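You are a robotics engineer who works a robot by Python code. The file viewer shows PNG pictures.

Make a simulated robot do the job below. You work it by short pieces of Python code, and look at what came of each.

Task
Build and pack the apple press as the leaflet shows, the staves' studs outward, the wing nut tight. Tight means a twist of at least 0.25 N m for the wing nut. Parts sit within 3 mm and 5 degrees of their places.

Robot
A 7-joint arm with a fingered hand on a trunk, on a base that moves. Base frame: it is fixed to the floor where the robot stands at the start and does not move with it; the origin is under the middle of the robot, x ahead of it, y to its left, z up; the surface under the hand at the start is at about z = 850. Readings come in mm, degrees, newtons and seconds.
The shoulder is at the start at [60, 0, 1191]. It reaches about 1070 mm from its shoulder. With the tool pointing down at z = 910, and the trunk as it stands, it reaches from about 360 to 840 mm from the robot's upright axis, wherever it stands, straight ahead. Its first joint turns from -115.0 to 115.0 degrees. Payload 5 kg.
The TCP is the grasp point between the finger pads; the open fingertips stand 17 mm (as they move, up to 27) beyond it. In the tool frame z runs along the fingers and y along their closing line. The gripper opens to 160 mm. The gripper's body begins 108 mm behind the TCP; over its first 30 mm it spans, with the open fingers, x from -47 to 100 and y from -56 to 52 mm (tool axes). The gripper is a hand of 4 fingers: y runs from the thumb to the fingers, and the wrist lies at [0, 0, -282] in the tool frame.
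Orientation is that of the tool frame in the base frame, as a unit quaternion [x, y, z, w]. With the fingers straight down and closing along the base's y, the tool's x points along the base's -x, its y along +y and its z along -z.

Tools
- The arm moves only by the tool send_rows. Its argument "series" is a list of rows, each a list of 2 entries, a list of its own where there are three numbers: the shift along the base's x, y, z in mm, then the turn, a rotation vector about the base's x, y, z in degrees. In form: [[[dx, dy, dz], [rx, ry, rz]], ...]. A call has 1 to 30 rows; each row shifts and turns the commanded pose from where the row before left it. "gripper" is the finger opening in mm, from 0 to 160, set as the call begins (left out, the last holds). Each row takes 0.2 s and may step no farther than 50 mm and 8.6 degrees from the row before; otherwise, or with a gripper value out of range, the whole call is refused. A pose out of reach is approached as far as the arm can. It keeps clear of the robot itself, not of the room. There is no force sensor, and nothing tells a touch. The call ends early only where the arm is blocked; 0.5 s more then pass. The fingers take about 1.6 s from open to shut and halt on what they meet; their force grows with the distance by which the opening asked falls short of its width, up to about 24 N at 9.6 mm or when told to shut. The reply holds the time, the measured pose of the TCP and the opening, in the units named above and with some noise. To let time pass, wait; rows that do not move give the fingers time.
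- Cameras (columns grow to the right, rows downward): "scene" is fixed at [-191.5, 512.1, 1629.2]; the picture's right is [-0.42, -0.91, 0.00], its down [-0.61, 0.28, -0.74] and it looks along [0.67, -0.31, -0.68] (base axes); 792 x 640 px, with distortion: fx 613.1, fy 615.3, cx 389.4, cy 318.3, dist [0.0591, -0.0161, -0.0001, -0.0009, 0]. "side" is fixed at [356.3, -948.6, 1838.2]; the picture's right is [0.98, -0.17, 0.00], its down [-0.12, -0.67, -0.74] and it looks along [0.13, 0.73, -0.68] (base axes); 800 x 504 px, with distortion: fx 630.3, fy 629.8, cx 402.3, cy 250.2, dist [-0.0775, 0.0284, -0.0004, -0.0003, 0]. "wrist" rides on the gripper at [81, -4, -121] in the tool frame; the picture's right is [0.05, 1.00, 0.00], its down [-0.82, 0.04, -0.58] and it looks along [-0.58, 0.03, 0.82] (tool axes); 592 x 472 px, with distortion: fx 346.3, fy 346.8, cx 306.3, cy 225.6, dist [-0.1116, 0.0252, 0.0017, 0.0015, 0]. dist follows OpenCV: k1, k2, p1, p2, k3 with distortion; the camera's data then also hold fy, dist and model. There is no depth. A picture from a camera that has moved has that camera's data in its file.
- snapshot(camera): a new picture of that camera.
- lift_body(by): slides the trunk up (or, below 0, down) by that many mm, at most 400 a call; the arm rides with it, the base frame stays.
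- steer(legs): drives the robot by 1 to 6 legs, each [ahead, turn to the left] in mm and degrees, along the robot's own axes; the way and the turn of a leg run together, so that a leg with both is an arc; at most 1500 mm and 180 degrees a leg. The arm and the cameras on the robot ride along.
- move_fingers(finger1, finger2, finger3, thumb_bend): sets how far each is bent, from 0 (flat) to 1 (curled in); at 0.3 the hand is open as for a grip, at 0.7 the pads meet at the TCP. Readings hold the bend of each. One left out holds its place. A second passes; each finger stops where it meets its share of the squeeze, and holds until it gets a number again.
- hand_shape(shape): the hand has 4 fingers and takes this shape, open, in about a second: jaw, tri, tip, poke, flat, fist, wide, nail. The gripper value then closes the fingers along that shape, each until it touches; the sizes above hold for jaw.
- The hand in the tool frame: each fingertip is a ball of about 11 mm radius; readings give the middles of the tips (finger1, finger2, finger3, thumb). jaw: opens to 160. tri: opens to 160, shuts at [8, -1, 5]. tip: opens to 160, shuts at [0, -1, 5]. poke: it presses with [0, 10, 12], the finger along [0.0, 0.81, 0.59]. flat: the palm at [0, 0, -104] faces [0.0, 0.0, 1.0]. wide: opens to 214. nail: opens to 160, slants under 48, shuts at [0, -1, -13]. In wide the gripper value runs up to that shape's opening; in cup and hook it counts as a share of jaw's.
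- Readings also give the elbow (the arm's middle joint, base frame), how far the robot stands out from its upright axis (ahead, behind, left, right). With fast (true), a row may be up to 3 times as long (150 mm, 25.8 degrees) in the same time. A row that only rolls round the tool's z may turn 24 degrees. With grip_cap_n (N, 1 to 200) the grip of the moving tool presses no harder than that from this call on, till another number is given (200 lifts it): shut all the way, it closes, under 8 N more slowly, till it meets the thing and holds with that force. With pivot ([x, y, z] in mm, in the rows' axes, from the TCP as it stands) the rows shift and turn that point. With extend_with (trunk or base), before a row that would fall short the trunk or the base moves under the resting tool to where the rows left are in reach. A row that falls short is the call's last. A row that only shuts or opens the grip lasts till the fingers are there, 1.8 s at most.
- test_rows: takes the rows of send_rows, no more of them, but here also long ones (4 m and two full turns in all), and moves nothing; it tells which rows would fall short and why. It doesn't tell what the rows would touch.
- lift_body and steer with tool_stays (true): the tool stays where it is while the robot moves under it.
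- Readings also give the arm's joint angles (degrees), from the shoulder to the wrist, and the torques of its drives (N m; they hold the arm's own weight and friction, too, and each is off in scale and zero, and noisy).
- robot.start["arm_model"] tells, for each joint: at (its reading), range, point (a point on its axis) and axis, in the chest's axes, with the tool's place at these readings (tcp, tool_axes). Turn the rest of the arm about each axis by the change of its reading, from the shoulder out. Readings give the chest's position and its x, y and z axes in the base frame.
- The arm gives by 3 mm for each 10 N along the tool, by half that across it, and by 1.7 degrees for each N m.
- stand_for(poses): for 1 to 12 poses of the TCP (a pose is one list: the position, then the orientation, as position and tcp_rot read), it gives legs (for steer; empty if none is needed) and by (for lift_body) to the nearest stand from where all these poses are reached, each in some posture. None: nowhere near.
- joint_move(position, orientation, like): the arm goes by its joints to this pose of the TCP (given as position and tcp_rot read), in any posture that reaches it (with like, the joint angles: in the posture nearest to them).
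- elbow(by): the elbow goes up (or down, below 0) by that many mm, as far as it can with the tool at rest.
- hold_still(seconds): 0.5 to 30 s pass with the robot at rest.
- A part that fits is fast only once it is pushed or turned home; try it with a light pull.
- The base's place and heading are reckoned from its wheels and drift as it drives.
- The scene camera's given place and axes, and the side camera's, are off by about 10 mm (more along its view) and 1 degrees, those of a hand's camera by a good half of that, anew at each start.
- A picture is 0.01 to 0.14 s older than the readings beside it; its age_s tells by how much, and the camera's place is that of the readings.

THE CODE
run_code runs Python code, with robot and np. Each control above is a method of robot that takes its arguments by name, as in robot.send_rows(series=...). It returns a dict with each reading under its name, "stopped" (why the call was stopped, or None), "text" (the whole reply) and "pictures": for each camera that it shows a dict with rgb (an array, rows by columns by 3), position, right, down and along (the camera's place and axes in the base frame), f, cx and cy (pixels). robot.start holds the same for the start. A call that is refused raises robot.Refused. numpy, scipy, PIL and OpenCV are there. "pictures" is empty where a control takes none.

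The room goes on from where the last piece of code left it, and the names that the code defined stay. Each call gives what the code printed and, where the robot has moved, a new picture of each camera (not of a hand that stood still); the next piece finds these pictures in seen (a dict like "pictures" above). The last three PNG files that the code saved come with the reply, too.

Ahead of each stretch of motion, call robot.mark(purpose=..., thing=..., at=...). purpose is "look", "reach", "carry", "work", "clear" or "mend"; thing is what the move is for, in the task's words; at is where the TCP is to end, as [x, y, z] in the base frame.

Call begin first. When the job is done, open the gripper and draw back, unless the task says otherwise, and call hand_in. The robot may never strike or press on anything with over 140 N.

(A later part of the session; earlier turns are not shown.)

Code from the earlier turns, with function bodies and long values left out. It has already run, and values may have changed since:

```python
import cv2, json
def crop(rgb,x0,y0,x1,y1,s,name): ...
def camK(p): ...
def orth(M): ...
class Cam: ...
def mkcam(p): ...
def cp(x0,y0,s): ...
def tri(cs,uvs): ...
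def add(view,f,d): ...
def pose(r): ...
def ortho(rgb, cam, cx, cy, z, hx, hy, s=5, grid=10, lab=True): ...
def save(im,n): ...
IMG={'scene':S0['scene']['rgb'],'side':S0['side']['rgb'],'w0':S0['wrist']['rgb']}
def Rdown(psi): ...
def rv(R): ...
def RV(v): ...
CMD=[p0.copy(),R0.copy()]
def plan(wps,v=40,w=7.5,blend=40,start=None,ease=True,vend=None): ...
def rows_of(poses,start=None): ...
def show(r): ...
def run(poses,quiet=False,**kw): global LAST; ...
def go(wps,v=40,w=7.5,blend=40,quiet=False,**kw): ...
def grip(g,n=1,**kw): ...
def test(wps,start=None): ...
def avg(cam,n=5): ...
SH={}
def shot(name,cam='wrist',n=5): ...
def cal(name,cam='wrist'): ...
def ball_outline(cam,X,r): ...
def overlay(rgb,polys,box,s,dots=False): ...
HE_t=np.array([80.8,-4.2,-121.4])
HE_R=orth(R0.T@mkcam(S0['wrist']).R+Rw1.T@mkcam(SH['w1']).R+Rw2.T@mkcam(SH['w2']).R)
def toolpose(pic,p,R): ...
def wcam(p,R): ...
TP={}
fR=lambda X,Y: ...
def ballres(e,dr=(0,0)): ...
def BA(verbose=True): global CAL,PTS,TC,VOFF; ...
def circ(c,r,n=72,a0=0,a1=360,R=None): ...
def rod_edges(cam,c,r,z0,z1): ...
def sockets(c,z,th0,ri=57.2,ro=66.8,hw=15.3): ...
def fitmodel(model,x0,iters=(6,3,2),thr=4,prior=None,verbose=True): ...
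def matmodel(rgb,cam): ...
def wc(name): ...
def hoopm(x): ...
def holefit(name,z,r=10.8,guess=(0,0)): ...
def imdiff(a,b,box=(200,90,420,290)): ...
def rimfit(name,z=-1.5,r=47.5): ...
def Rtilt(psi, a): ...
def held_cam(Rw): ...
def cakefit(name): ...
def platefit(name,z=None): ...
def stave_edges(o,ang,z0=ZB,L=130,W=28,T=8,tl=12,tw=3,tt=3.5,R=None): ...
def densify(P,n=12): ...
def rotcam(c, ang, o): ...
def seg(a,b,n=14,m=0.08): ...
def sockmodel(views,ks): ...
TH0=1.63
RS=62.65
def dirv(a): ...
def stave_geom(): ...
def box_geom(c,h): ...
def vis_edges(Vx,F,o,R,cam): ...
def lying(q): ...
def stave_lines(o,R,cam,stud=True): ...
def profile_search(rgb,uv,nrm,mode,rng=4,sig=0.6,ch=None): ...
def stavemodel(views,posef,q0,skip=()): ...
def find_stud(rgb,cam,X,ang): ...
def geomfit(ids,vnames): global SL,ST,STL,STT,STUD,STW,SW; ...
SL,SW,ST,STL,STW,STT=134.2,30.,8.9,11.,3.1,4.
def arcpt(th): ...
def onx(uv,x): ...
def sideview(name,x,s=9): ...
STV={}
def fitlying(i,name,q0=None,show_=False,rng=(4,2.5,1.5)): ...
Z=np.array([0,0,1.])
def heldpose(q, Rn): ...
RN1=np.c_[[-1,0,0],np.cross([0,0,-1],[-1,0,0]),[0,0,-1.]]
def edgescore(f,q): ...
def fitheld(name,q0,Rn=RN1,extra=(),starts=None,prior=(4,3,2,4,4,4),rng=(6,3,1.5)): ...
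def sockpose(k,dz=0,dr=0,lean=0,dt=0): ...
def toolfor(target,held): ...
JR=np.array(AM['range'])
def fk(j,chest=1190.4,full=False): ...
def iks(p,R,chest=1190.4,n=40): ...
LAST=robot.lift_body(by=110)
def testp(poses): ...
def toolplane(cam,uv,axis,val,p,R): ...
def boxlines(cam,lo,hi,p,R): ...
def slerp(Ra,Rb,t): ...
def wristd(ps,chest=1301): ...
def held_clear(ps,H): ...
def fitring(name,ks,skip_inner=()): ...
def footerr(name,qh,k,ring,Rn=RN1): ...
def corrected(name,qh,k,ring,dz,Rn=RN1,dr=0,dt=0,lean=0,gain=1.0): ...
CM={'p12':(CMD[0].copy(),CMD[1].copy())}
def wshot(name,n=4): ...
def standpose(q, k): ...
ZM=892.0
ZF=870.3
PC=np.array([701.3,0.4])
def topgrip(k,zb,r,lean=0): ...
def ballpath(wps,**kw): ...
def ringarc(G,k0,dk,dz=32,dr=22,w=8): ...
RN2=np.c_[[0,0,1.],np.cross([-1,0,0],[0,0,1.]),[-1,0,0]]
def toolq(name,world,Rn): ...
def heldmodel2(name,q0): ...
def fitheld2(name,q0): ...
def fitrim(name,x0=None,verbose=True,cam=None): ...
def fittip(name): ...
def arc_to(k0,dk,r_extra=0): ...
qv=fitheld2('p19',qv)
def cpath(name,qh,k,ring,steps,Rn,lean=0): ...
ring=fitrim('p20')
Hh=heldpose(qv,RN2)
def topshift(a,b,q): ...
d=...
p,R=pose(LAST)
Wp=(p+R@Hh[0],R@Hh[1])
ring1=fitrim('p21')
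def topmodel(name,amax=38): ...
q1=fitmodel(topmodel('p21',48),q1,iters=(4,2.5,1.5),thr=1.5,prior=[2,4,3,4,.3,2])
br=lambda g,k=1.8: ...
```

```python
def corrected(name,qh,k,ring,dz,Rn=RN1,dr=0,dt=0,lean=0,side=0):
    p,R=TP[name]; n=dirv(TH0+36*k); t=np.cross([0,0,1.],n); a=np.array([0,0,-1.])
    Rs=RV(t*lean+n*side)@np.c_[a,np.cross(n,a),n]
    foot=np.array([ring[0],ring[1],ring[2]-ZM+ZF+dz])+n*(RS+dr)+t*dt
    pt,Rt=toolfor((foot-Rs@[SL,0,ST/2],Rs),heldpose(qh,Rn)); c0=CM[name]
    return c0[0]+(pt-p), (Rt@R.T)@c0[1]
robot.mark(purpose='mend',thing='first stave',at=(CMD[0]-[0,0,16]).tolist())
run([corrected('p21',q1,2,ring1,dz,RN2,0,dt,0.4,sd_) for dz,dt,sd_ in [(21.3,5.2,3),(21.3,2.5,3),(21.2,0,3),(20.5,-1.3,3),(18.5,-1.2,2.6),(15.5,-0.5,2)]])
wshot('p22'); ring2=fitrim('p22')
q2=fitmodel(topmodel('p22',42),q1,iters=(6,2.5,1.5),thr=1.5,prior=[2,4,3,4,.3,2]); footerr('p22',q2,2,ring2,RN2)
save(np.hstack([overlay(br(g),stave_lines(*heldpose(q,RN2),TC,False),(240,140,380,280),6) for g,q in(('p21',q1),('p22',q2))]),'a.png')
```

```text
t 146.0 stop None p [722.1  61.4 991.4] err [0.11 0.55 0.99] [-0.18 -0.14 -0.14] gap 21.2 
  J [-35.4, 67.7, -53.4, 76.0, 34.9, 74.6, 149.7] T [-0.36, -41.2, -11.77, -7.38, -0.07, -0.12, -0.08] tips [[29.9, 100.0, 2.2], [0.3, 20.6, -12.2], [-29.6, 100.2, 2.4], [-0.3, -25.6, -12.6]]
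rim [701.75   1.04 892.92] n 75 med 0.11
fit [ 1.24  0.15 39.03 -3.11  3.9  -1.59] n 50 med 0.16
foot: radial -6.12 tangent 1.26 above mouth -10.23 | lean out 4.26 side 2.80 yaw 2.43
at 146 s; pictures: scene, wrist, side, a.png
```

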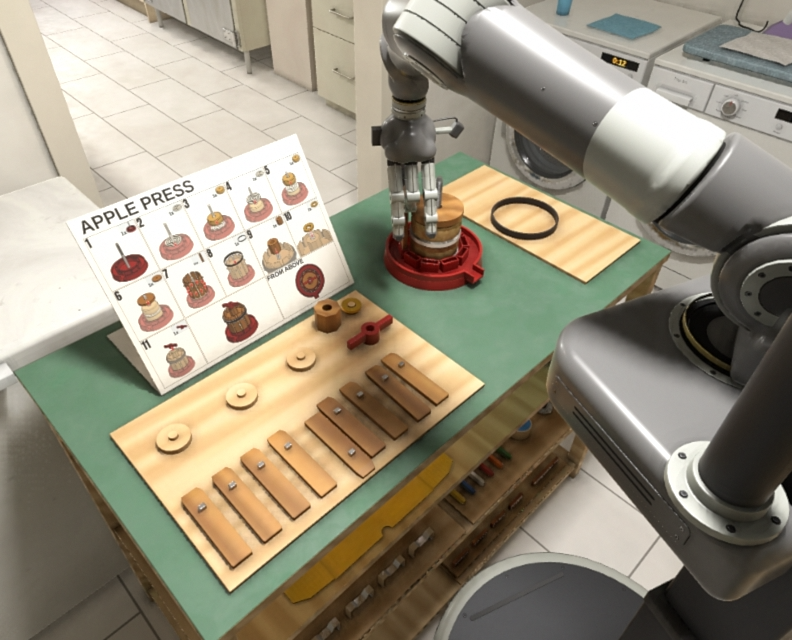

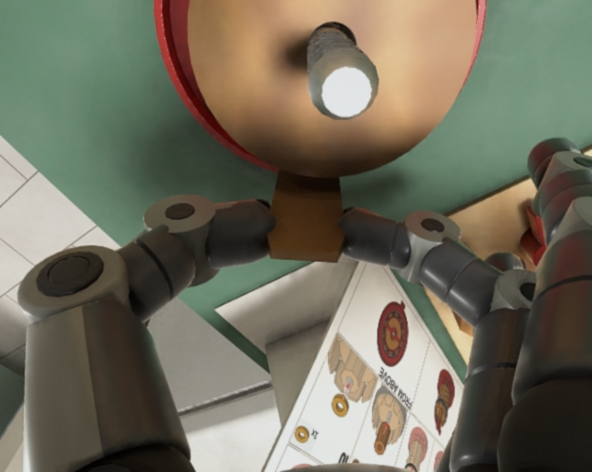

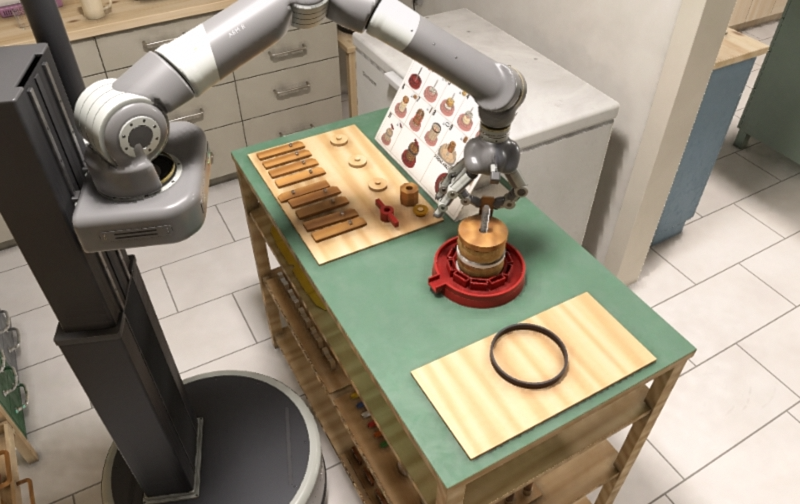

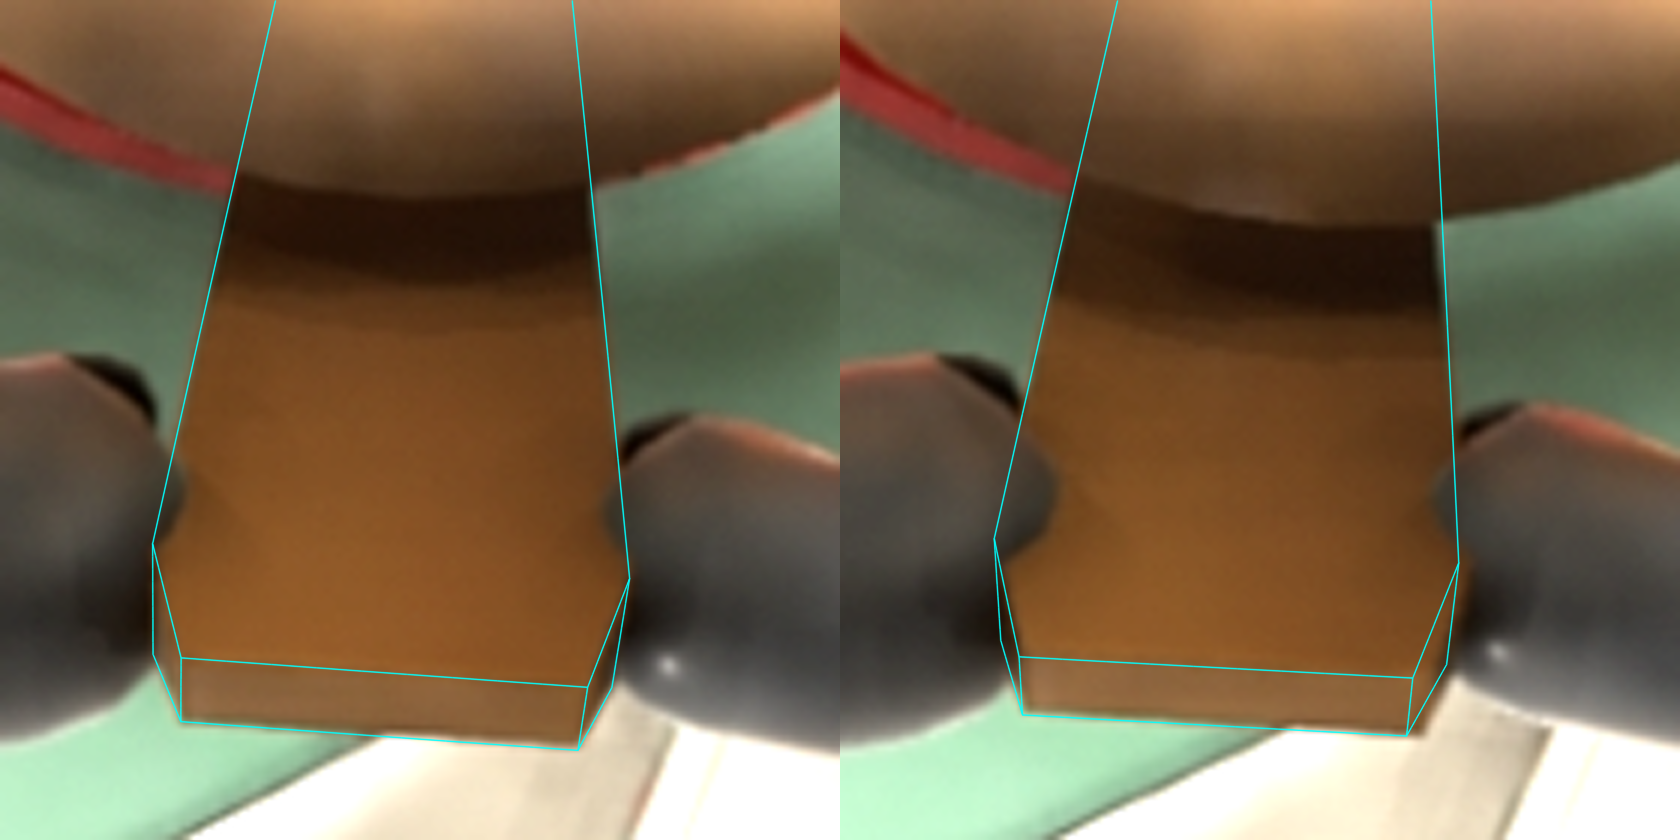

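```python
run([corrected('p21',q1,2,ring1,dz,RN2,0,dt,0.4,sd_) for dz,dt,sd_ in [(12,0,1.2),(7,0,0.4),(3.5,0,0),(2.5,0,0)]])
wshot('p23')
robot.mark(purpose='clear',thing='first stave',at=CMD[0].tolist())
grip(42,1); wshot('p24'); ring2=fitrim('p24'); shot('sc','scene',3)
S=sockpose(2); S=(S[0]+ring2-[*PC,ZM],S[1])
save(np.hstack([overlay(br('p23'),[],(240,140,380,280),5),overlay(br('p24'),stave_lines(*S,wc('p24'),False),(240,140,380,280),5),overlay(IMG['sc'],stave_lines(*sockpose(2),VOFF['scene']),(360,160,470,300),5)]),'a.png')
```

```text
t 147.2 stop None p [716.2  61.  979.2] err [-1.77 -1.03  1.79] [-0.03 -0.13 -0.15] gap 21.3 
  J [-36.9, 67.7, -53.3, 79.2, 38.1, 70.1, 149.7] T [-0.72, -40.47, -11.49, -6.36, 0.13, -0.15, -0.11] tips [[29.9, 100.0, 2.2], [0.3, 20.6, -12.2], [-29.6, 100.2, 2.4], [-0.3, -25.6, -12.6]]
t 148.7 stop None p [716.3  61.2 979.1] err [-1.67 -0.83  1.69] [-0.03 -0.13 -0.15] gap 40.9 
  J [-36.8, 67.7, -53.2, 79.2, 38.1, 70.1, 149.7] T [-0.7, -39.38, -11.06, -7.23, -0.04, -0.05, -0.1] tips [[30.2, 124.8, -14.6], [-0.5, 31.0, -12.0], [-30.6, 125.8, -15.1], [0.1, -33.5, -12.6]]
rim [700.9    1.05 892.73] n 68 med 0.1
at 149 s; pictures: scene, wrist, side, a.png
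```

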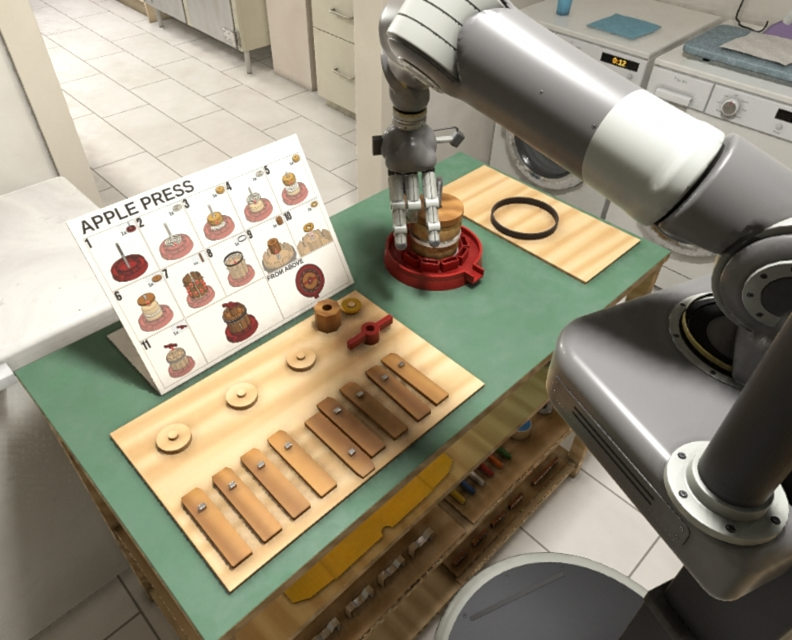

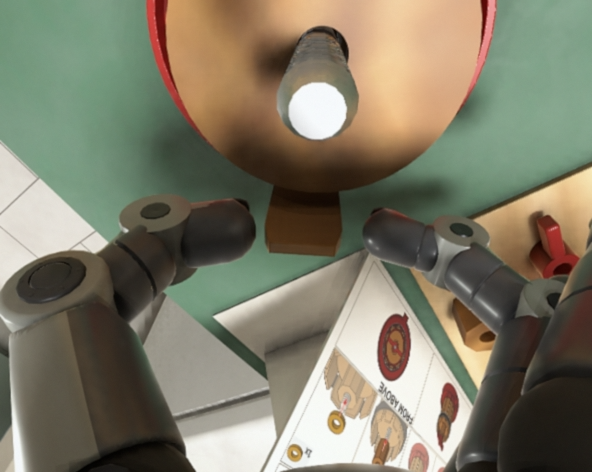

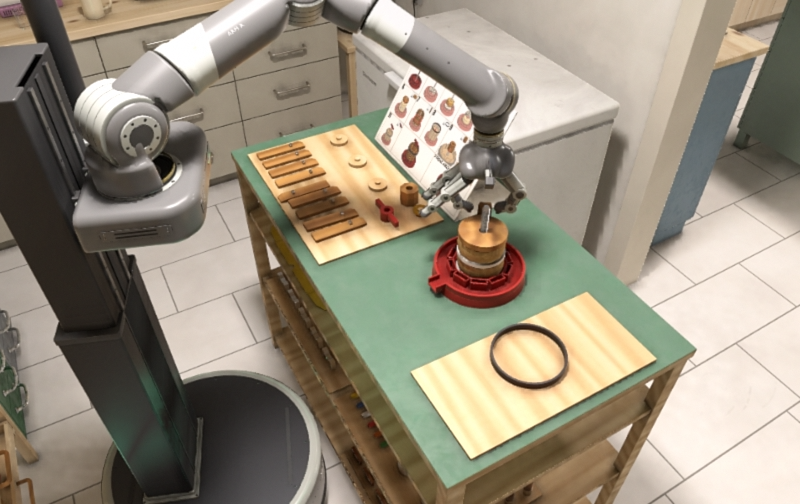

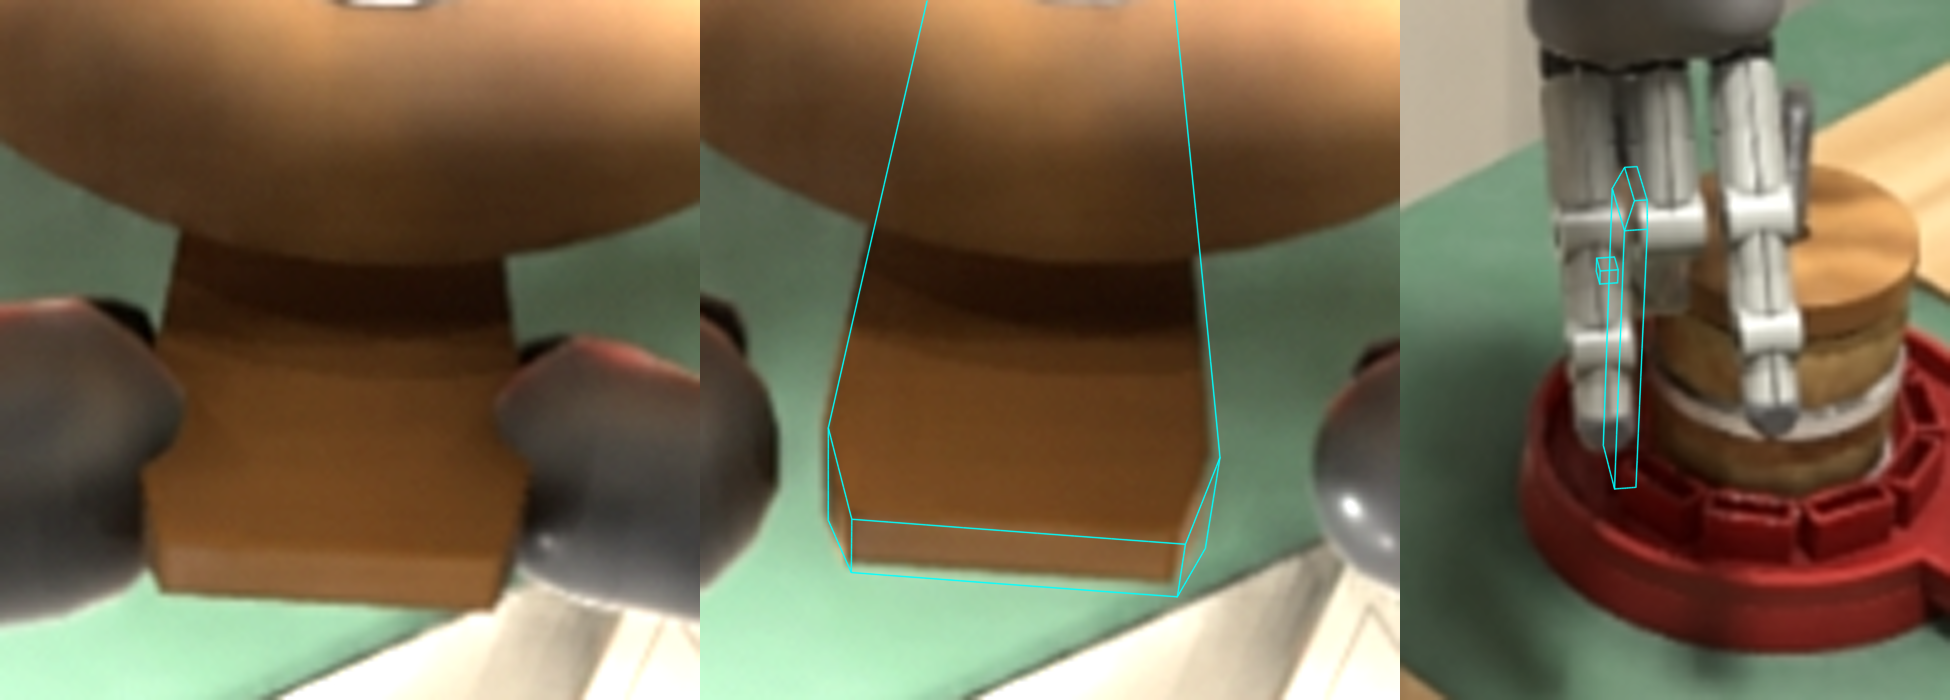

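```python
import inspect
shot('sc20','scene',4); shot('sd20','side',4); wshot('w20')
save(cv2.resize(IMG['sc20'],None,fx=1.6,fy=1.6,interpolation=cv2.INTER_CUBIC),'a.png')
save(cv2.resize(IMG['sd20'],None,fx=1.6,fy=1.6,interpolation=cv2.INTER_CUBIC),'b.png')
save(cv2.resize(br('w20',1.5),None,fx=2,fy=2,interpolation=cv2.INTER_CUBIC),'c.png')
print(LAST['text'])
print(JR)
```

```text
time: 148.7
position: [716.3, 61.2, 979.1]
tcp_rot: [-0.605, 0.796, -0.017, 0.01]
finger_gap: 40.9
shape: nail
bend: [0.01, 0.64, 0.01, 0.5]
fingertips: [[30.2, 124.8, -14.6], [-0.5, 31.0, -12.0], [-30.6, 125.8, -15.1], [0.1, -33.5, -12.6]]
joint angles: [-36.8, 67.7, -53.2, 79.2, 38.1, 70.1, 149.7]
joint torques: [-0.7, -39.38, -11.06, -7.23, -0.04, -0.05, -0.1]
elbow: [372.8, 194.1, 1426.5]
joints allow a turn about the tool's z of: [40.0, -360.0]
trunk travel left (down, up): [-910.0, 80.0]
robot x, y, heading: [1.0, 4.6, 0.2]
stands out: [810.0, 302.0, 345.0, 345.0]
chest position: [-0.3, 1.1, 1301.9]
chest axes: [[1.0, 0.0, -0.0001], [0.0, 1.0, -0.0001], [0.0001, 0.0001, 1.0]]
[[-112.  112.]
 [ -18.  155.]
 [-147.  147.]
 [   2.  147.]
 [-164.  164.]
 [-164.  164.]
 [-172.  172.]]
at 149 s; pictures: a.png, b.png, c.png
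```

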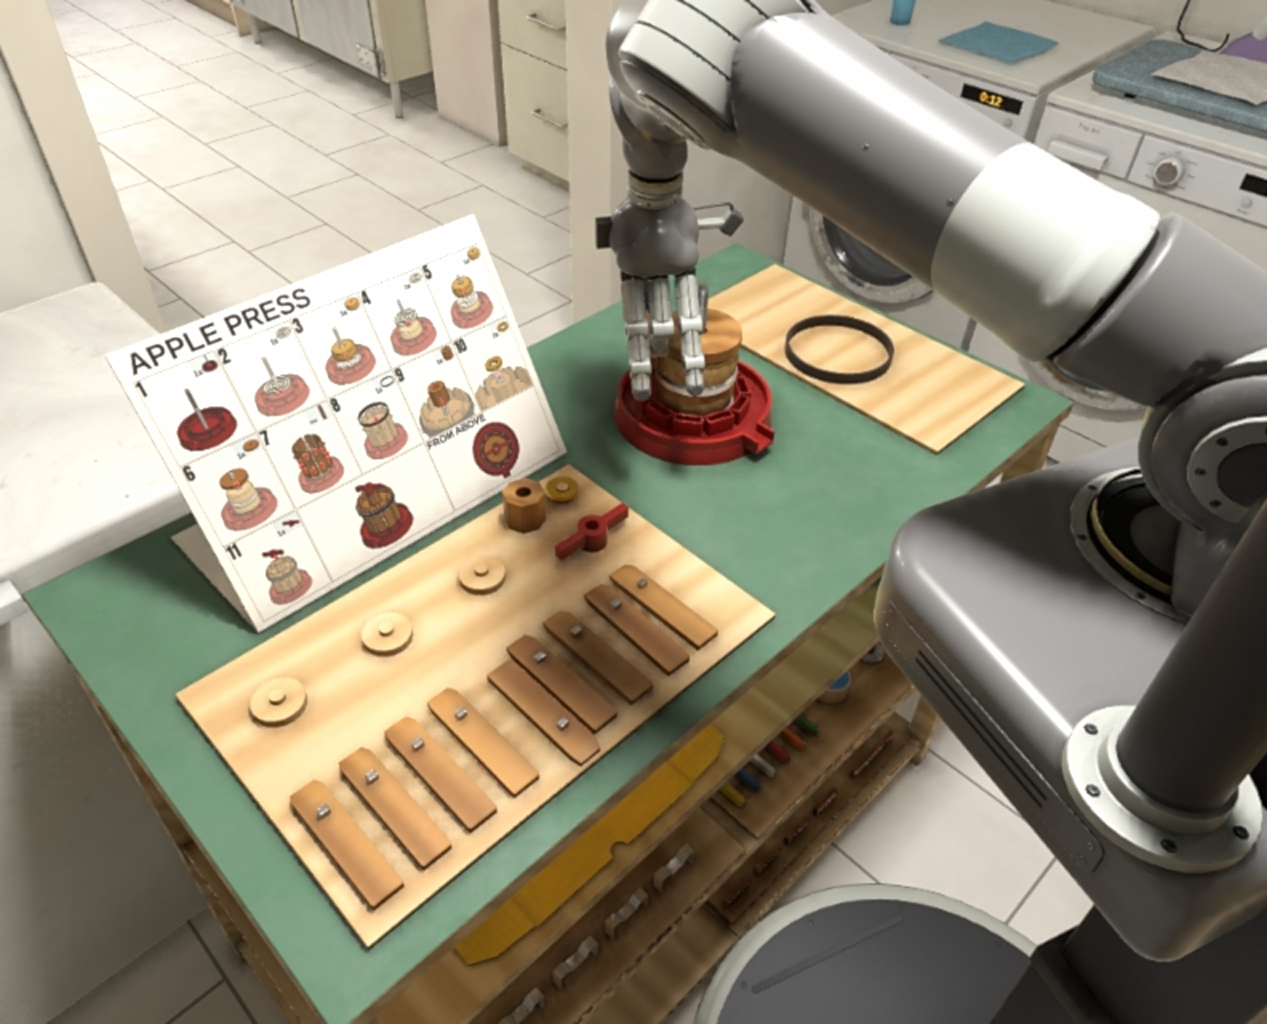

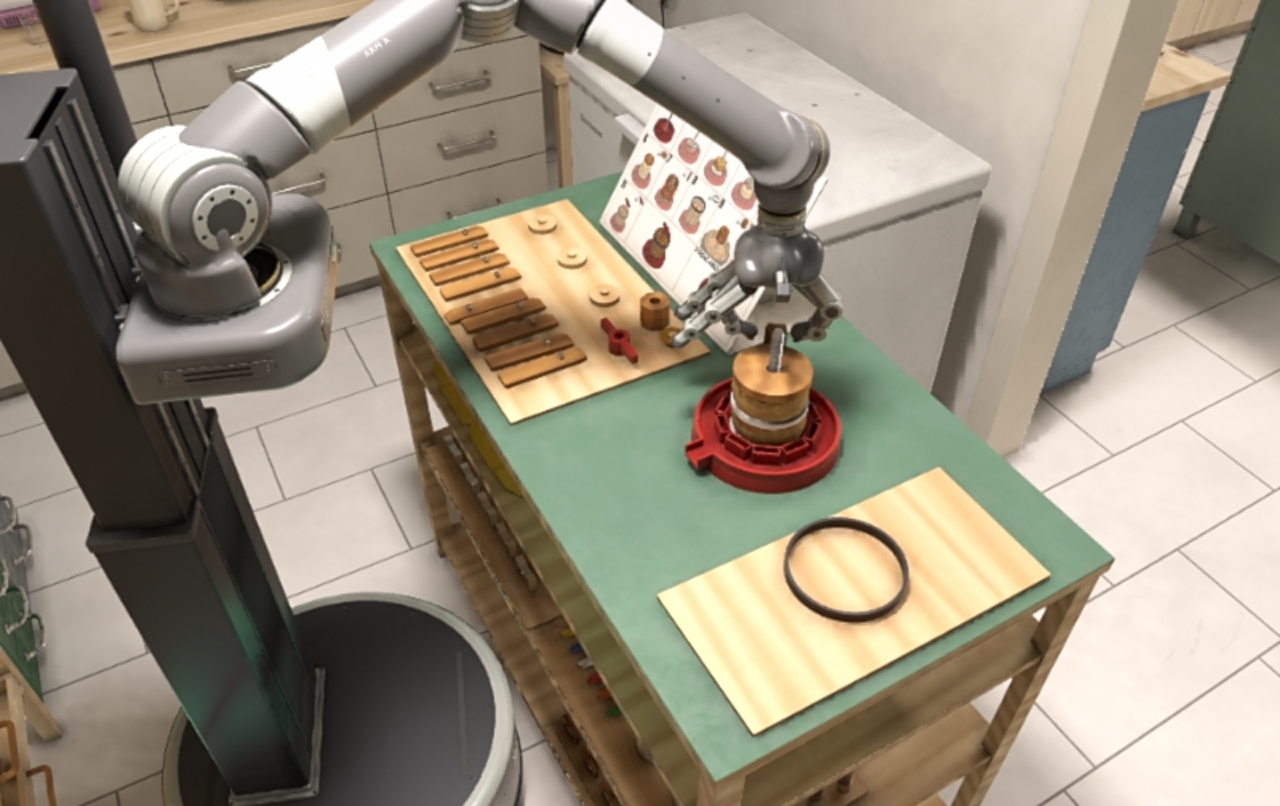

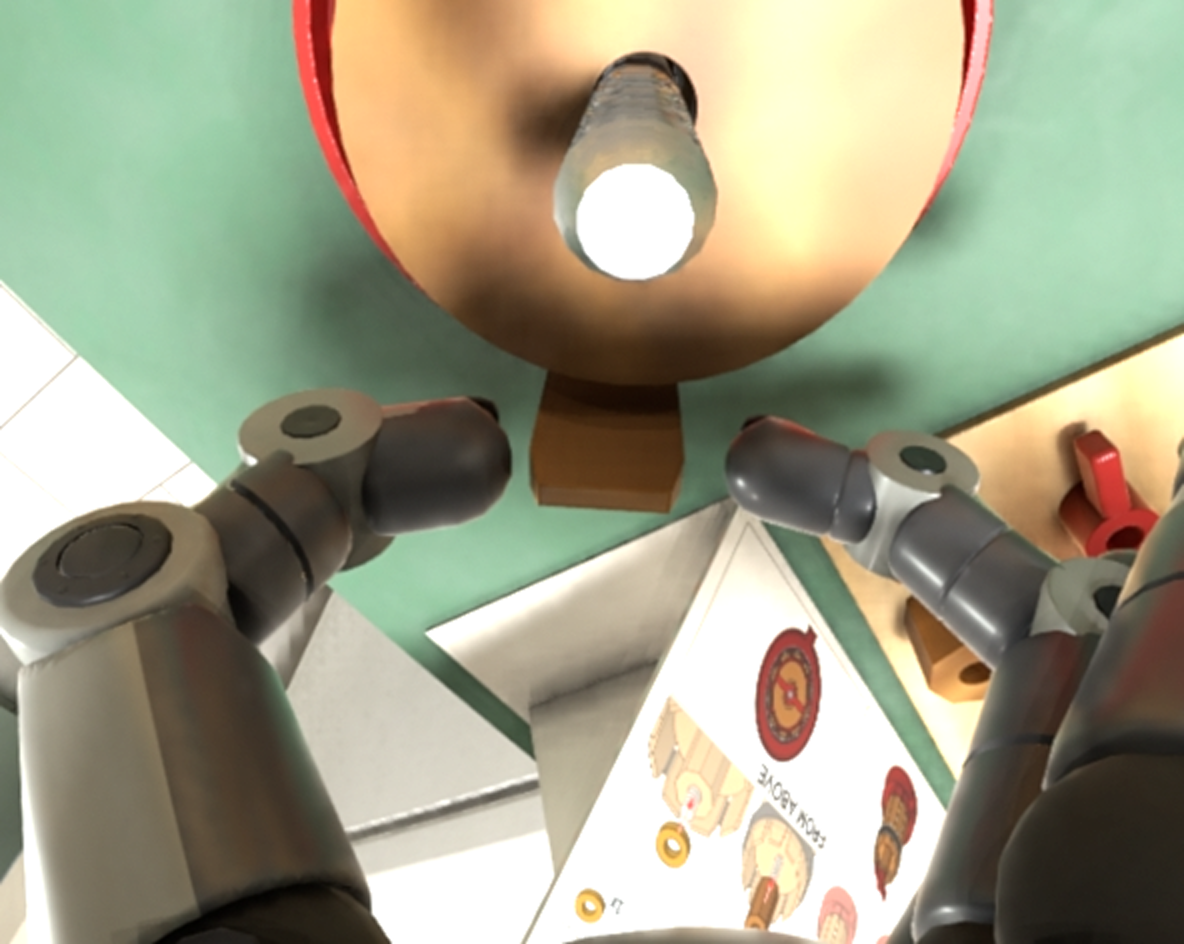

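```python
def pickpose(q,a=64,d=5.5,z=880,flip=False):
    psi=q[2]-90; P=np.array([q[0],q[1],z])-a*dirv(q[2])+d*dirv(psi); return P,Rdown(psi)
H=pickpose(STV[9],z=885)
p0,R0=CMD
wps=[(p0+[0,2,36],R0),(np.array([615,112,1022.]),Rdown(163.6+35)),(H[0]+[25,-8,60],Rdown(163.6+115)),H]
ps=plan(wps,v=45,w=8.2,blend=35); print(len(ps)); testp(ps)
def handpts(p,R):
    L=np.array([[30,125,-14],[-30,125,-14],[30,90,-55],[-30,90,-55],[0,31,-12],[0,-33,-13],[0,-62,-25],[0,60,-28],[0,-80,-60],[95,0,-121]]); return p+L@R.T
for p,R in ps[:9]:
    W=handpts(p,R); print(p.round(), 'min d spindle',np.hypot(*(W[:,:2]-PC).T).min().round(),'z',W[:,2].min().round())
```

```text
18
every row is in reach
[718.  63. 995.] min d spindle 30.0 z 1005.0
[ 708.   69. 1014.] min d spindle 29.0 z 1024.0
[ 683.   80. 1016.] min d spindle 31.0 z 1027.0
[ 659.   92. 1018.] min d spindle 38.0 z 1030.0
[ 634.  103. 1020.] min d spindle 49.0 z 1032.0
[ 611.  113. 1019.] min d spindle 61.0 z 1031.0
[ 593.  120. 1012.] min d spindle 73.0 z 1024.0
[ 575.  127. 1004.] min d spindle 86.0 z 1016.0
[557. 133. 997.] min d spindle 101.0 z 1009.0
at 149 s; pictures: scene, wrist, side
```

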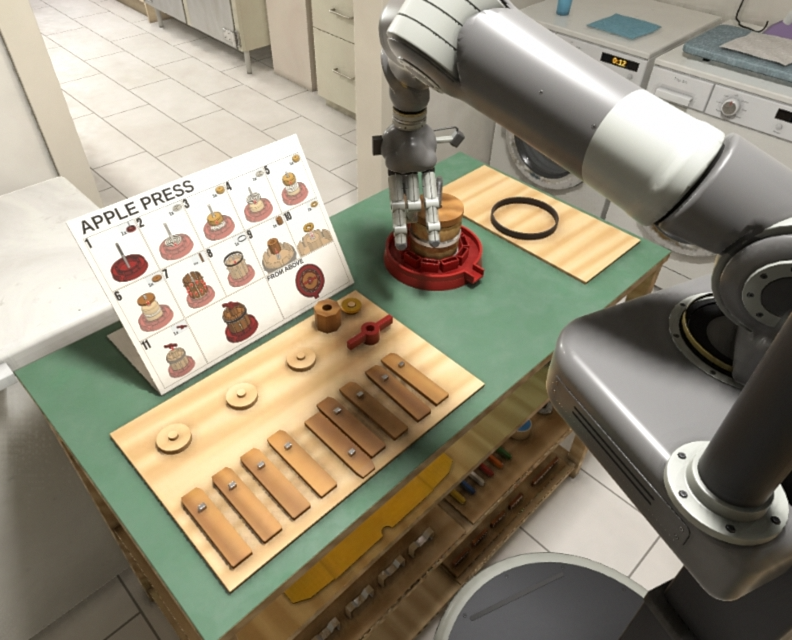

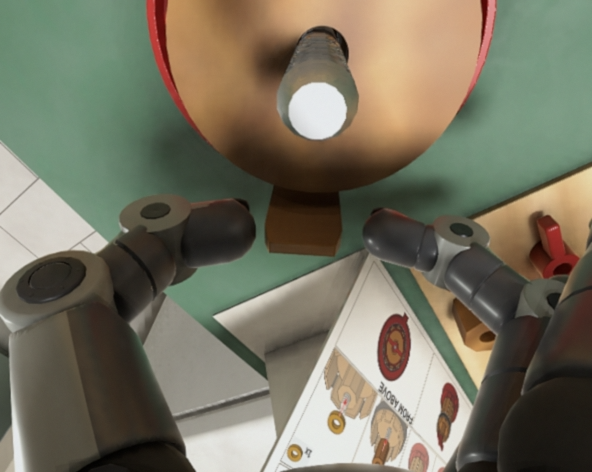

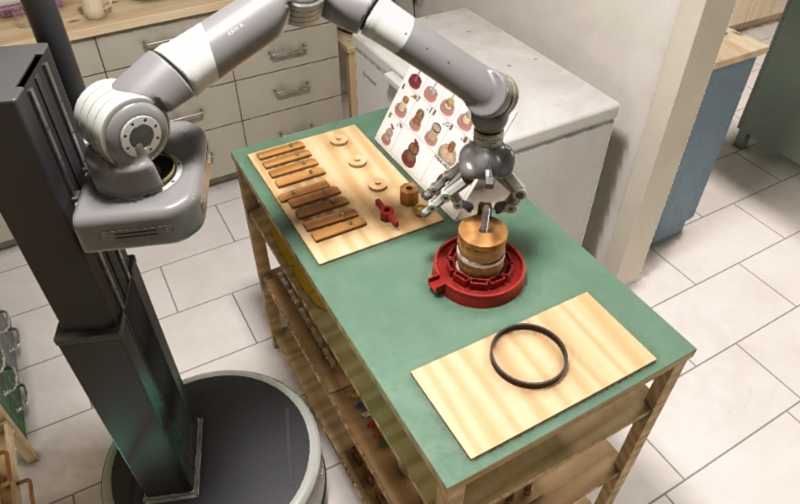

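```python
wps=[(p0+[0,1,50],R0),(np.array([615,112,1024.]),Rdown(163.6+35)),(H[0]+[25,-8,60],Rdown(163.6+115)),H]
ps=plan(wps,v=45,w=8.2,blend=16); print(len(ps),[p.round() for p,R in ps[:4]])
robot.mark(purpose='clear',thing='stave',at=ps[2][0].tolist())
robot.mark(purpose='reach',thing='stave',at=H[0].tolist())
run(ps)
wshot('s9h')
STV[9]=fitlying(9,'s9h'); STV[8]=fitlying(8,'s9h')
c=wc('s9h'); L=[]
for i in (8,9): L+=stave_lines(*lying(STV[i]),c)
save(overlay(br('s9h',1.2),L,(0,0,592,472),2),'a.png')
```

```text
19 [array([718.,  62., 995.]), array([ 715.,   64., 1024.]), array([ 693.,   75., 1027.]), array([ 670.,   86., 1026.])]
t 153.0 stop None p [413.1 184.  885.1] err [-1.58 -0.25  0.1 ] [-0.09 -0.13  0.13] gap 40.9 
  J [-37.9, 45.0, -10.8, 126.8, 37.2, 13.3, 57.4] T [0.63, -30.39, -3.01, -3.68, 0.05, -0.04, -0.07] tips [[30.2, 124.8, -14.6], [-0.5, 31.0, -12.0], [-30.9, 122.9, -13.2], [-0.5, -33.9, -13.8]]
stave 9 [473.55 211.48  19.25   0.  ] stud 0.84 score 902
stave 8 [458.02 247.39  16.63   0.01] stud 0.74 score 903
at 153 s; pictures: scene, wrist, side, a.png
```

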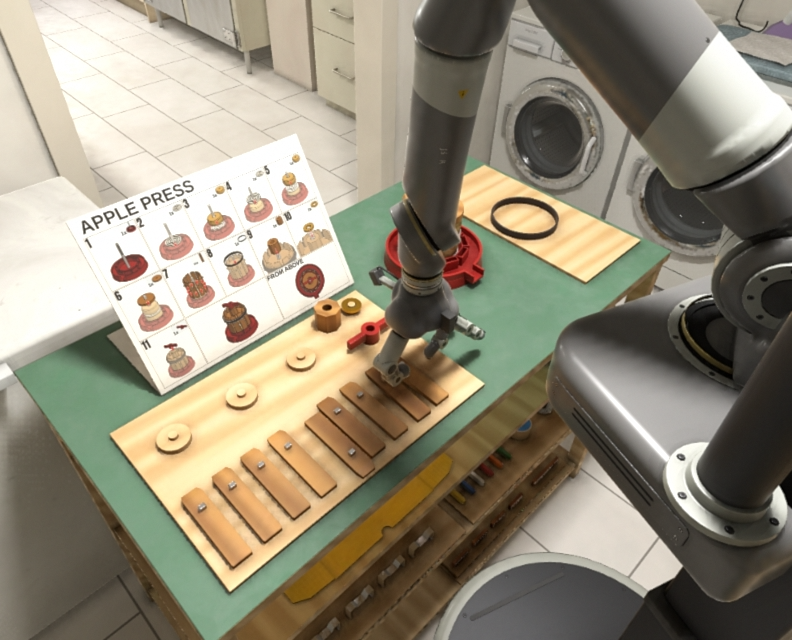

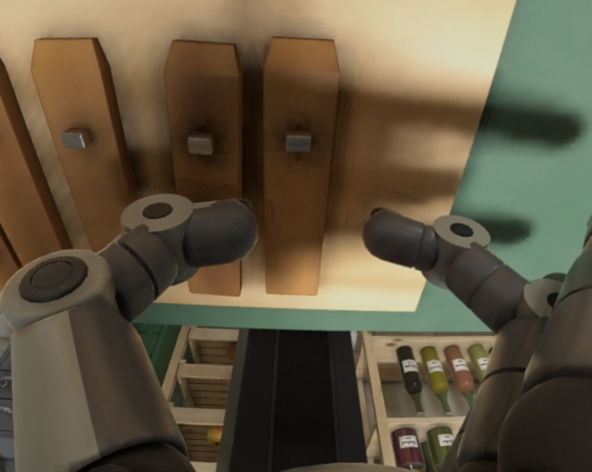

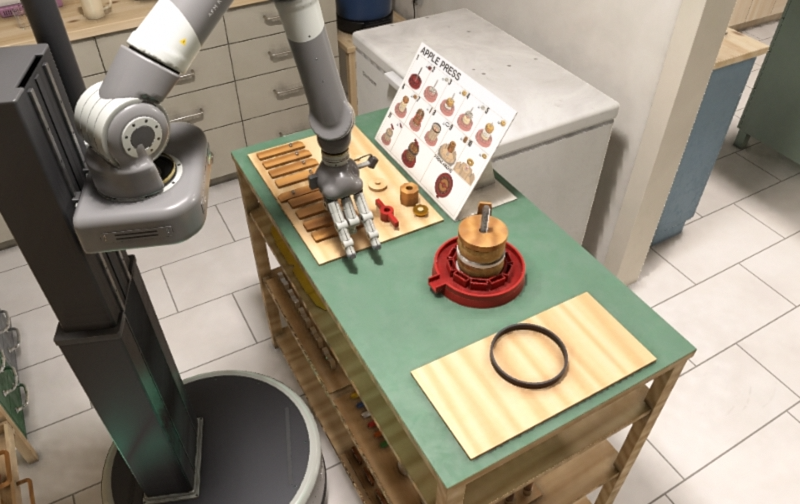

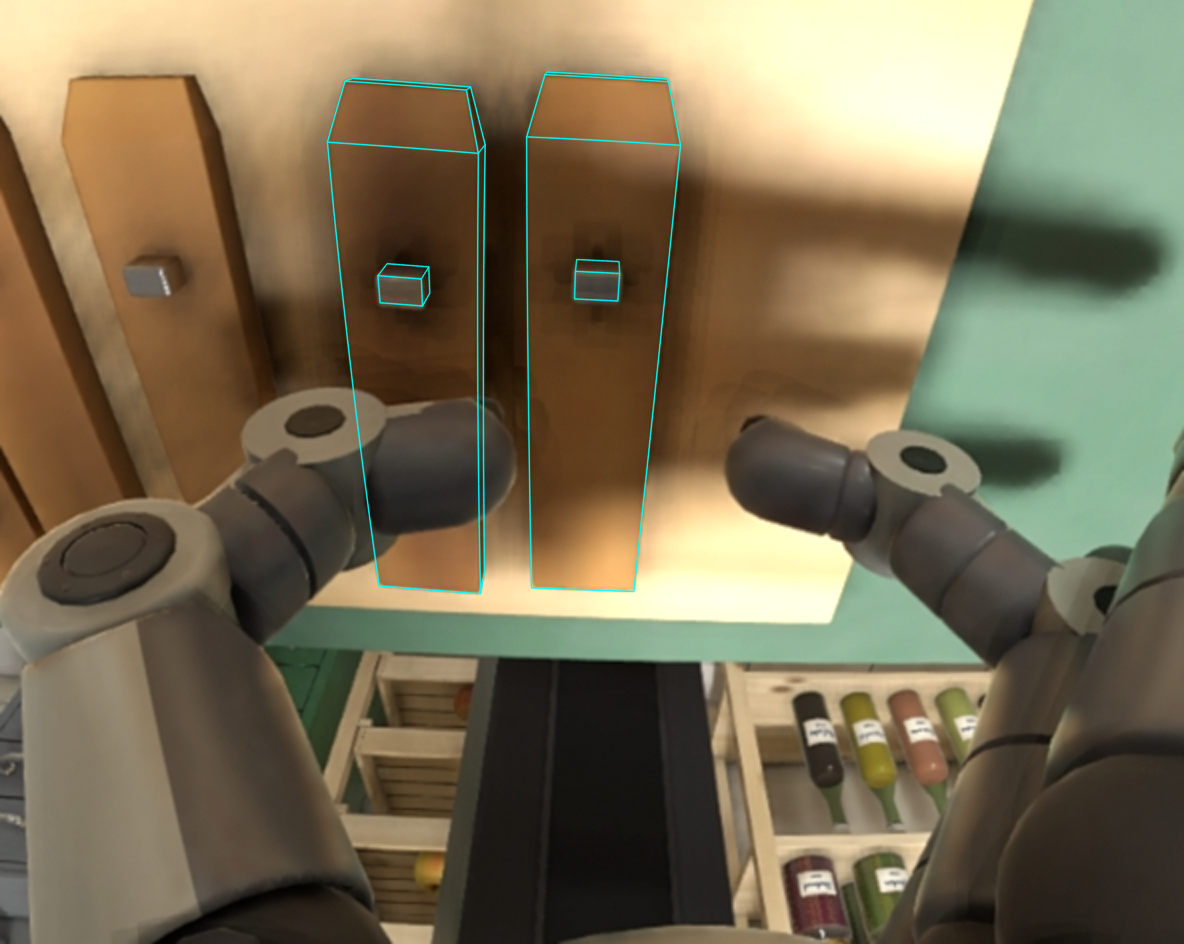

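```python
def slidepath(q,a,d0,slide,z0=864.3,z1=858,bias=np.zeros(3)):
    P=lambda d,z:(pickpose(q,a,d,z)[0]+bias,pickpose(q,a,d,z)[1])
    ps=[P(d0,z0+9),P(d0,z0+2),P(d0,z0)]
    n=int(np.ceil(slide/6))
    for i in range(1,n+1):
        s=slide*i/n; ps.append(P(d0+s,z0+(z1-z0)*(i/n)**1.3))
    return ps
err=pose(LAST)[0]-CMD[0]
ps=slidepath(STV[9],64,5.0,25,bias=-err*[0.6,0.6,0])
robot.mark(purpose='reach',thing='stave',at=ps[-1][0].tolist())
run(ps); wshot('s9a')
q9=fitlying(9,'s9a',q0=STV[9]+np.r_[dirv(-70.7)[:2]*19,0,0]); q8=fitlying(8,'s9a')
c=wc('s9a'); L=stave_lines(*lying(q9),c)+stave_lines(*lying(q8),c)
save(overlay(br('s9a',1.3),L,(0,0,592,472),2),'a.png'); print(toolq('s9a',lying(q9),RN1))
```

```text
t 155.0 stop None p [422.3 163.  860.5] err [-1.66  0.79  2.5 ] [ 0.36 -0.06  0.09] gap 41.3 
  J [-30.0, 48.5, -6.4, 125.6, 38.1, 9.1, 54.2] T [-0.55, -27.19, -1.86, -1.68, -0.01, -0.41, -0.15] tips [[30.2, 124.8, -14.6], [-0.5, 31.0, -12.0], [-30.9, 122.9, -13.2], [-0.5, -33.9, -13.8]]
stave 9 [479.85 189.55  17.47  -0.01] stud 0.84 score 751
stave 8 [457.11 246.11  20.23   0.01] stud 0.8 score 563
[-0.37 -8.93 -0.69 -0.29 -0.11  1.81]
at 155 s; pictures: scene, wrist, side, a.png
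```

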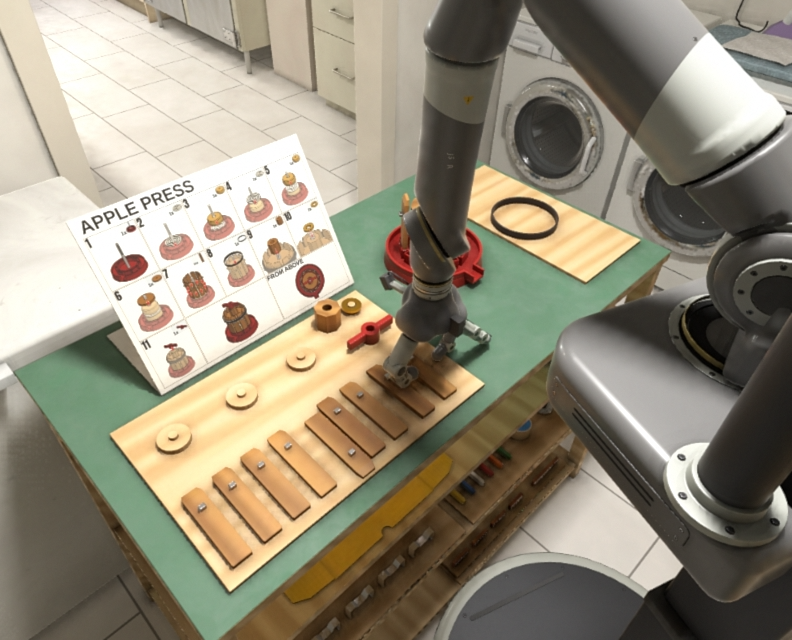

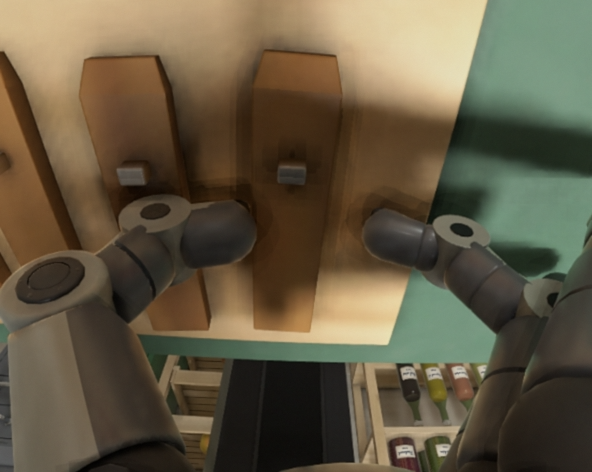

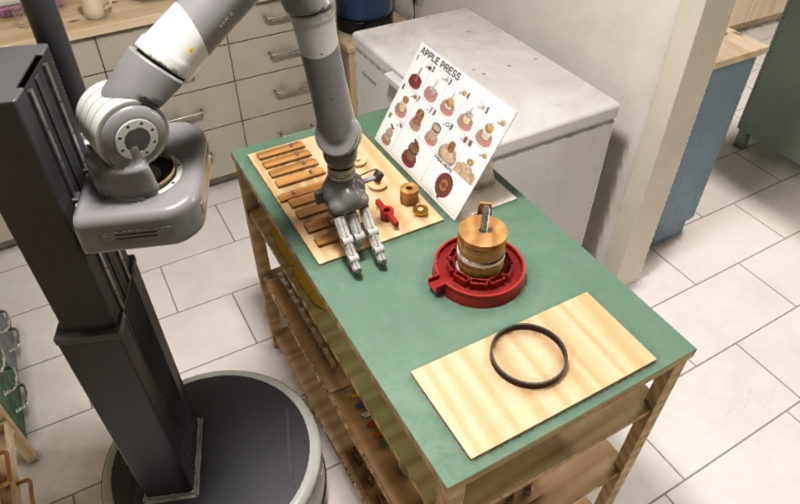

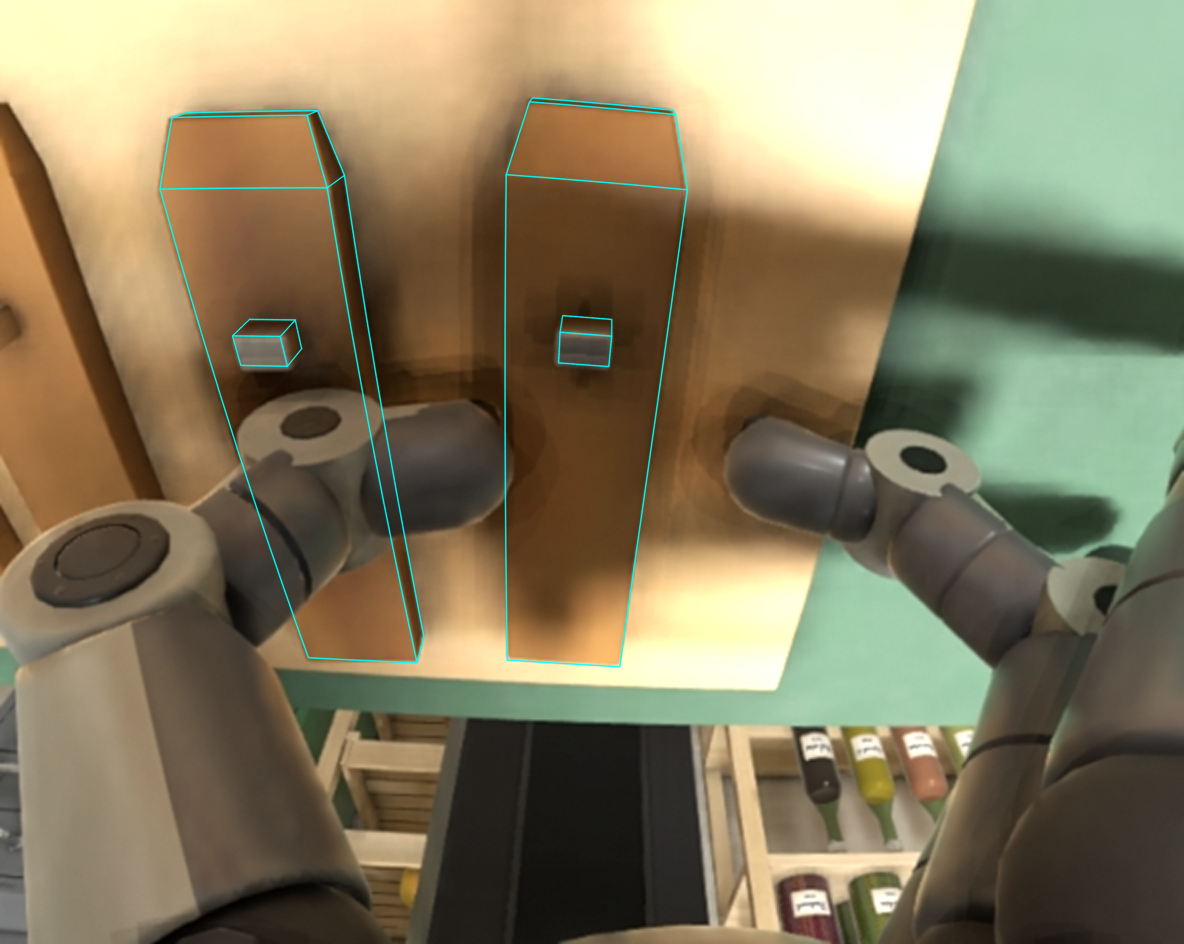

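```python
robot.mark(purpose='reach',thing='stave',at=CMD[0].tolist())
grip(0,2,grip_cap_n=5)
p,R=CMD; p=p.copy()
robot.mark(purpose='carry',thing='stave',at=(p+Z*53).tolist())
run([(p+Z*h,R) for h in (2,7,17,33,53)])
wshot('s9b'); qh=fitheld('s9b',[-1,-1,1,0,0,0])
save(overlay(br('s9b',1.3),stave_lines(*heldpose(qh,RN1),TC),(0,0,592,472),2),'a.png')
```

```text
t 156.8 stop None p [421.8 161.6 858.5] err [-2.16 -0.61  0.5 ] [ 0.47 -0.04  0.09] gap 21.7 
  J [-29.8, 48.6, -6.2, 125.6, 38.1, 9.0, 54.1] T [0.27, -29.1, -2.14, -1.99, -0.11, -0.41, -0.09] tips [[29.9, 116.5, -7.9], [-0.1, 18.5, -11.5], [-29.6, 114.9, -6.7], [0.3, -29.4, -13.9]]
t 158.4 stop None p [423.1 162.3 912.2] err [-0.86  0.09  1.2 ] [ 0.25 -0.07  0.09] gap 19.8 
  J [-36.4, 40.9, -13.2, 128.5, 34.3, 16.4, 55.4] T [-1.26, -28.63, -3.39, -3.62, -0.08, 0.02, -0.03] tips [[29.7, 101.4, 1.8], [-0.1, 18.5, -11.5], [-30.2, 100.3, 1.8], [0.0, -28.5, -14.5]]
held s9b [-0.23 -0.81 -0.43  0.04  0.86  1.26] score 291
at 158 s; pictures: scene, wrist, side, a.png
```

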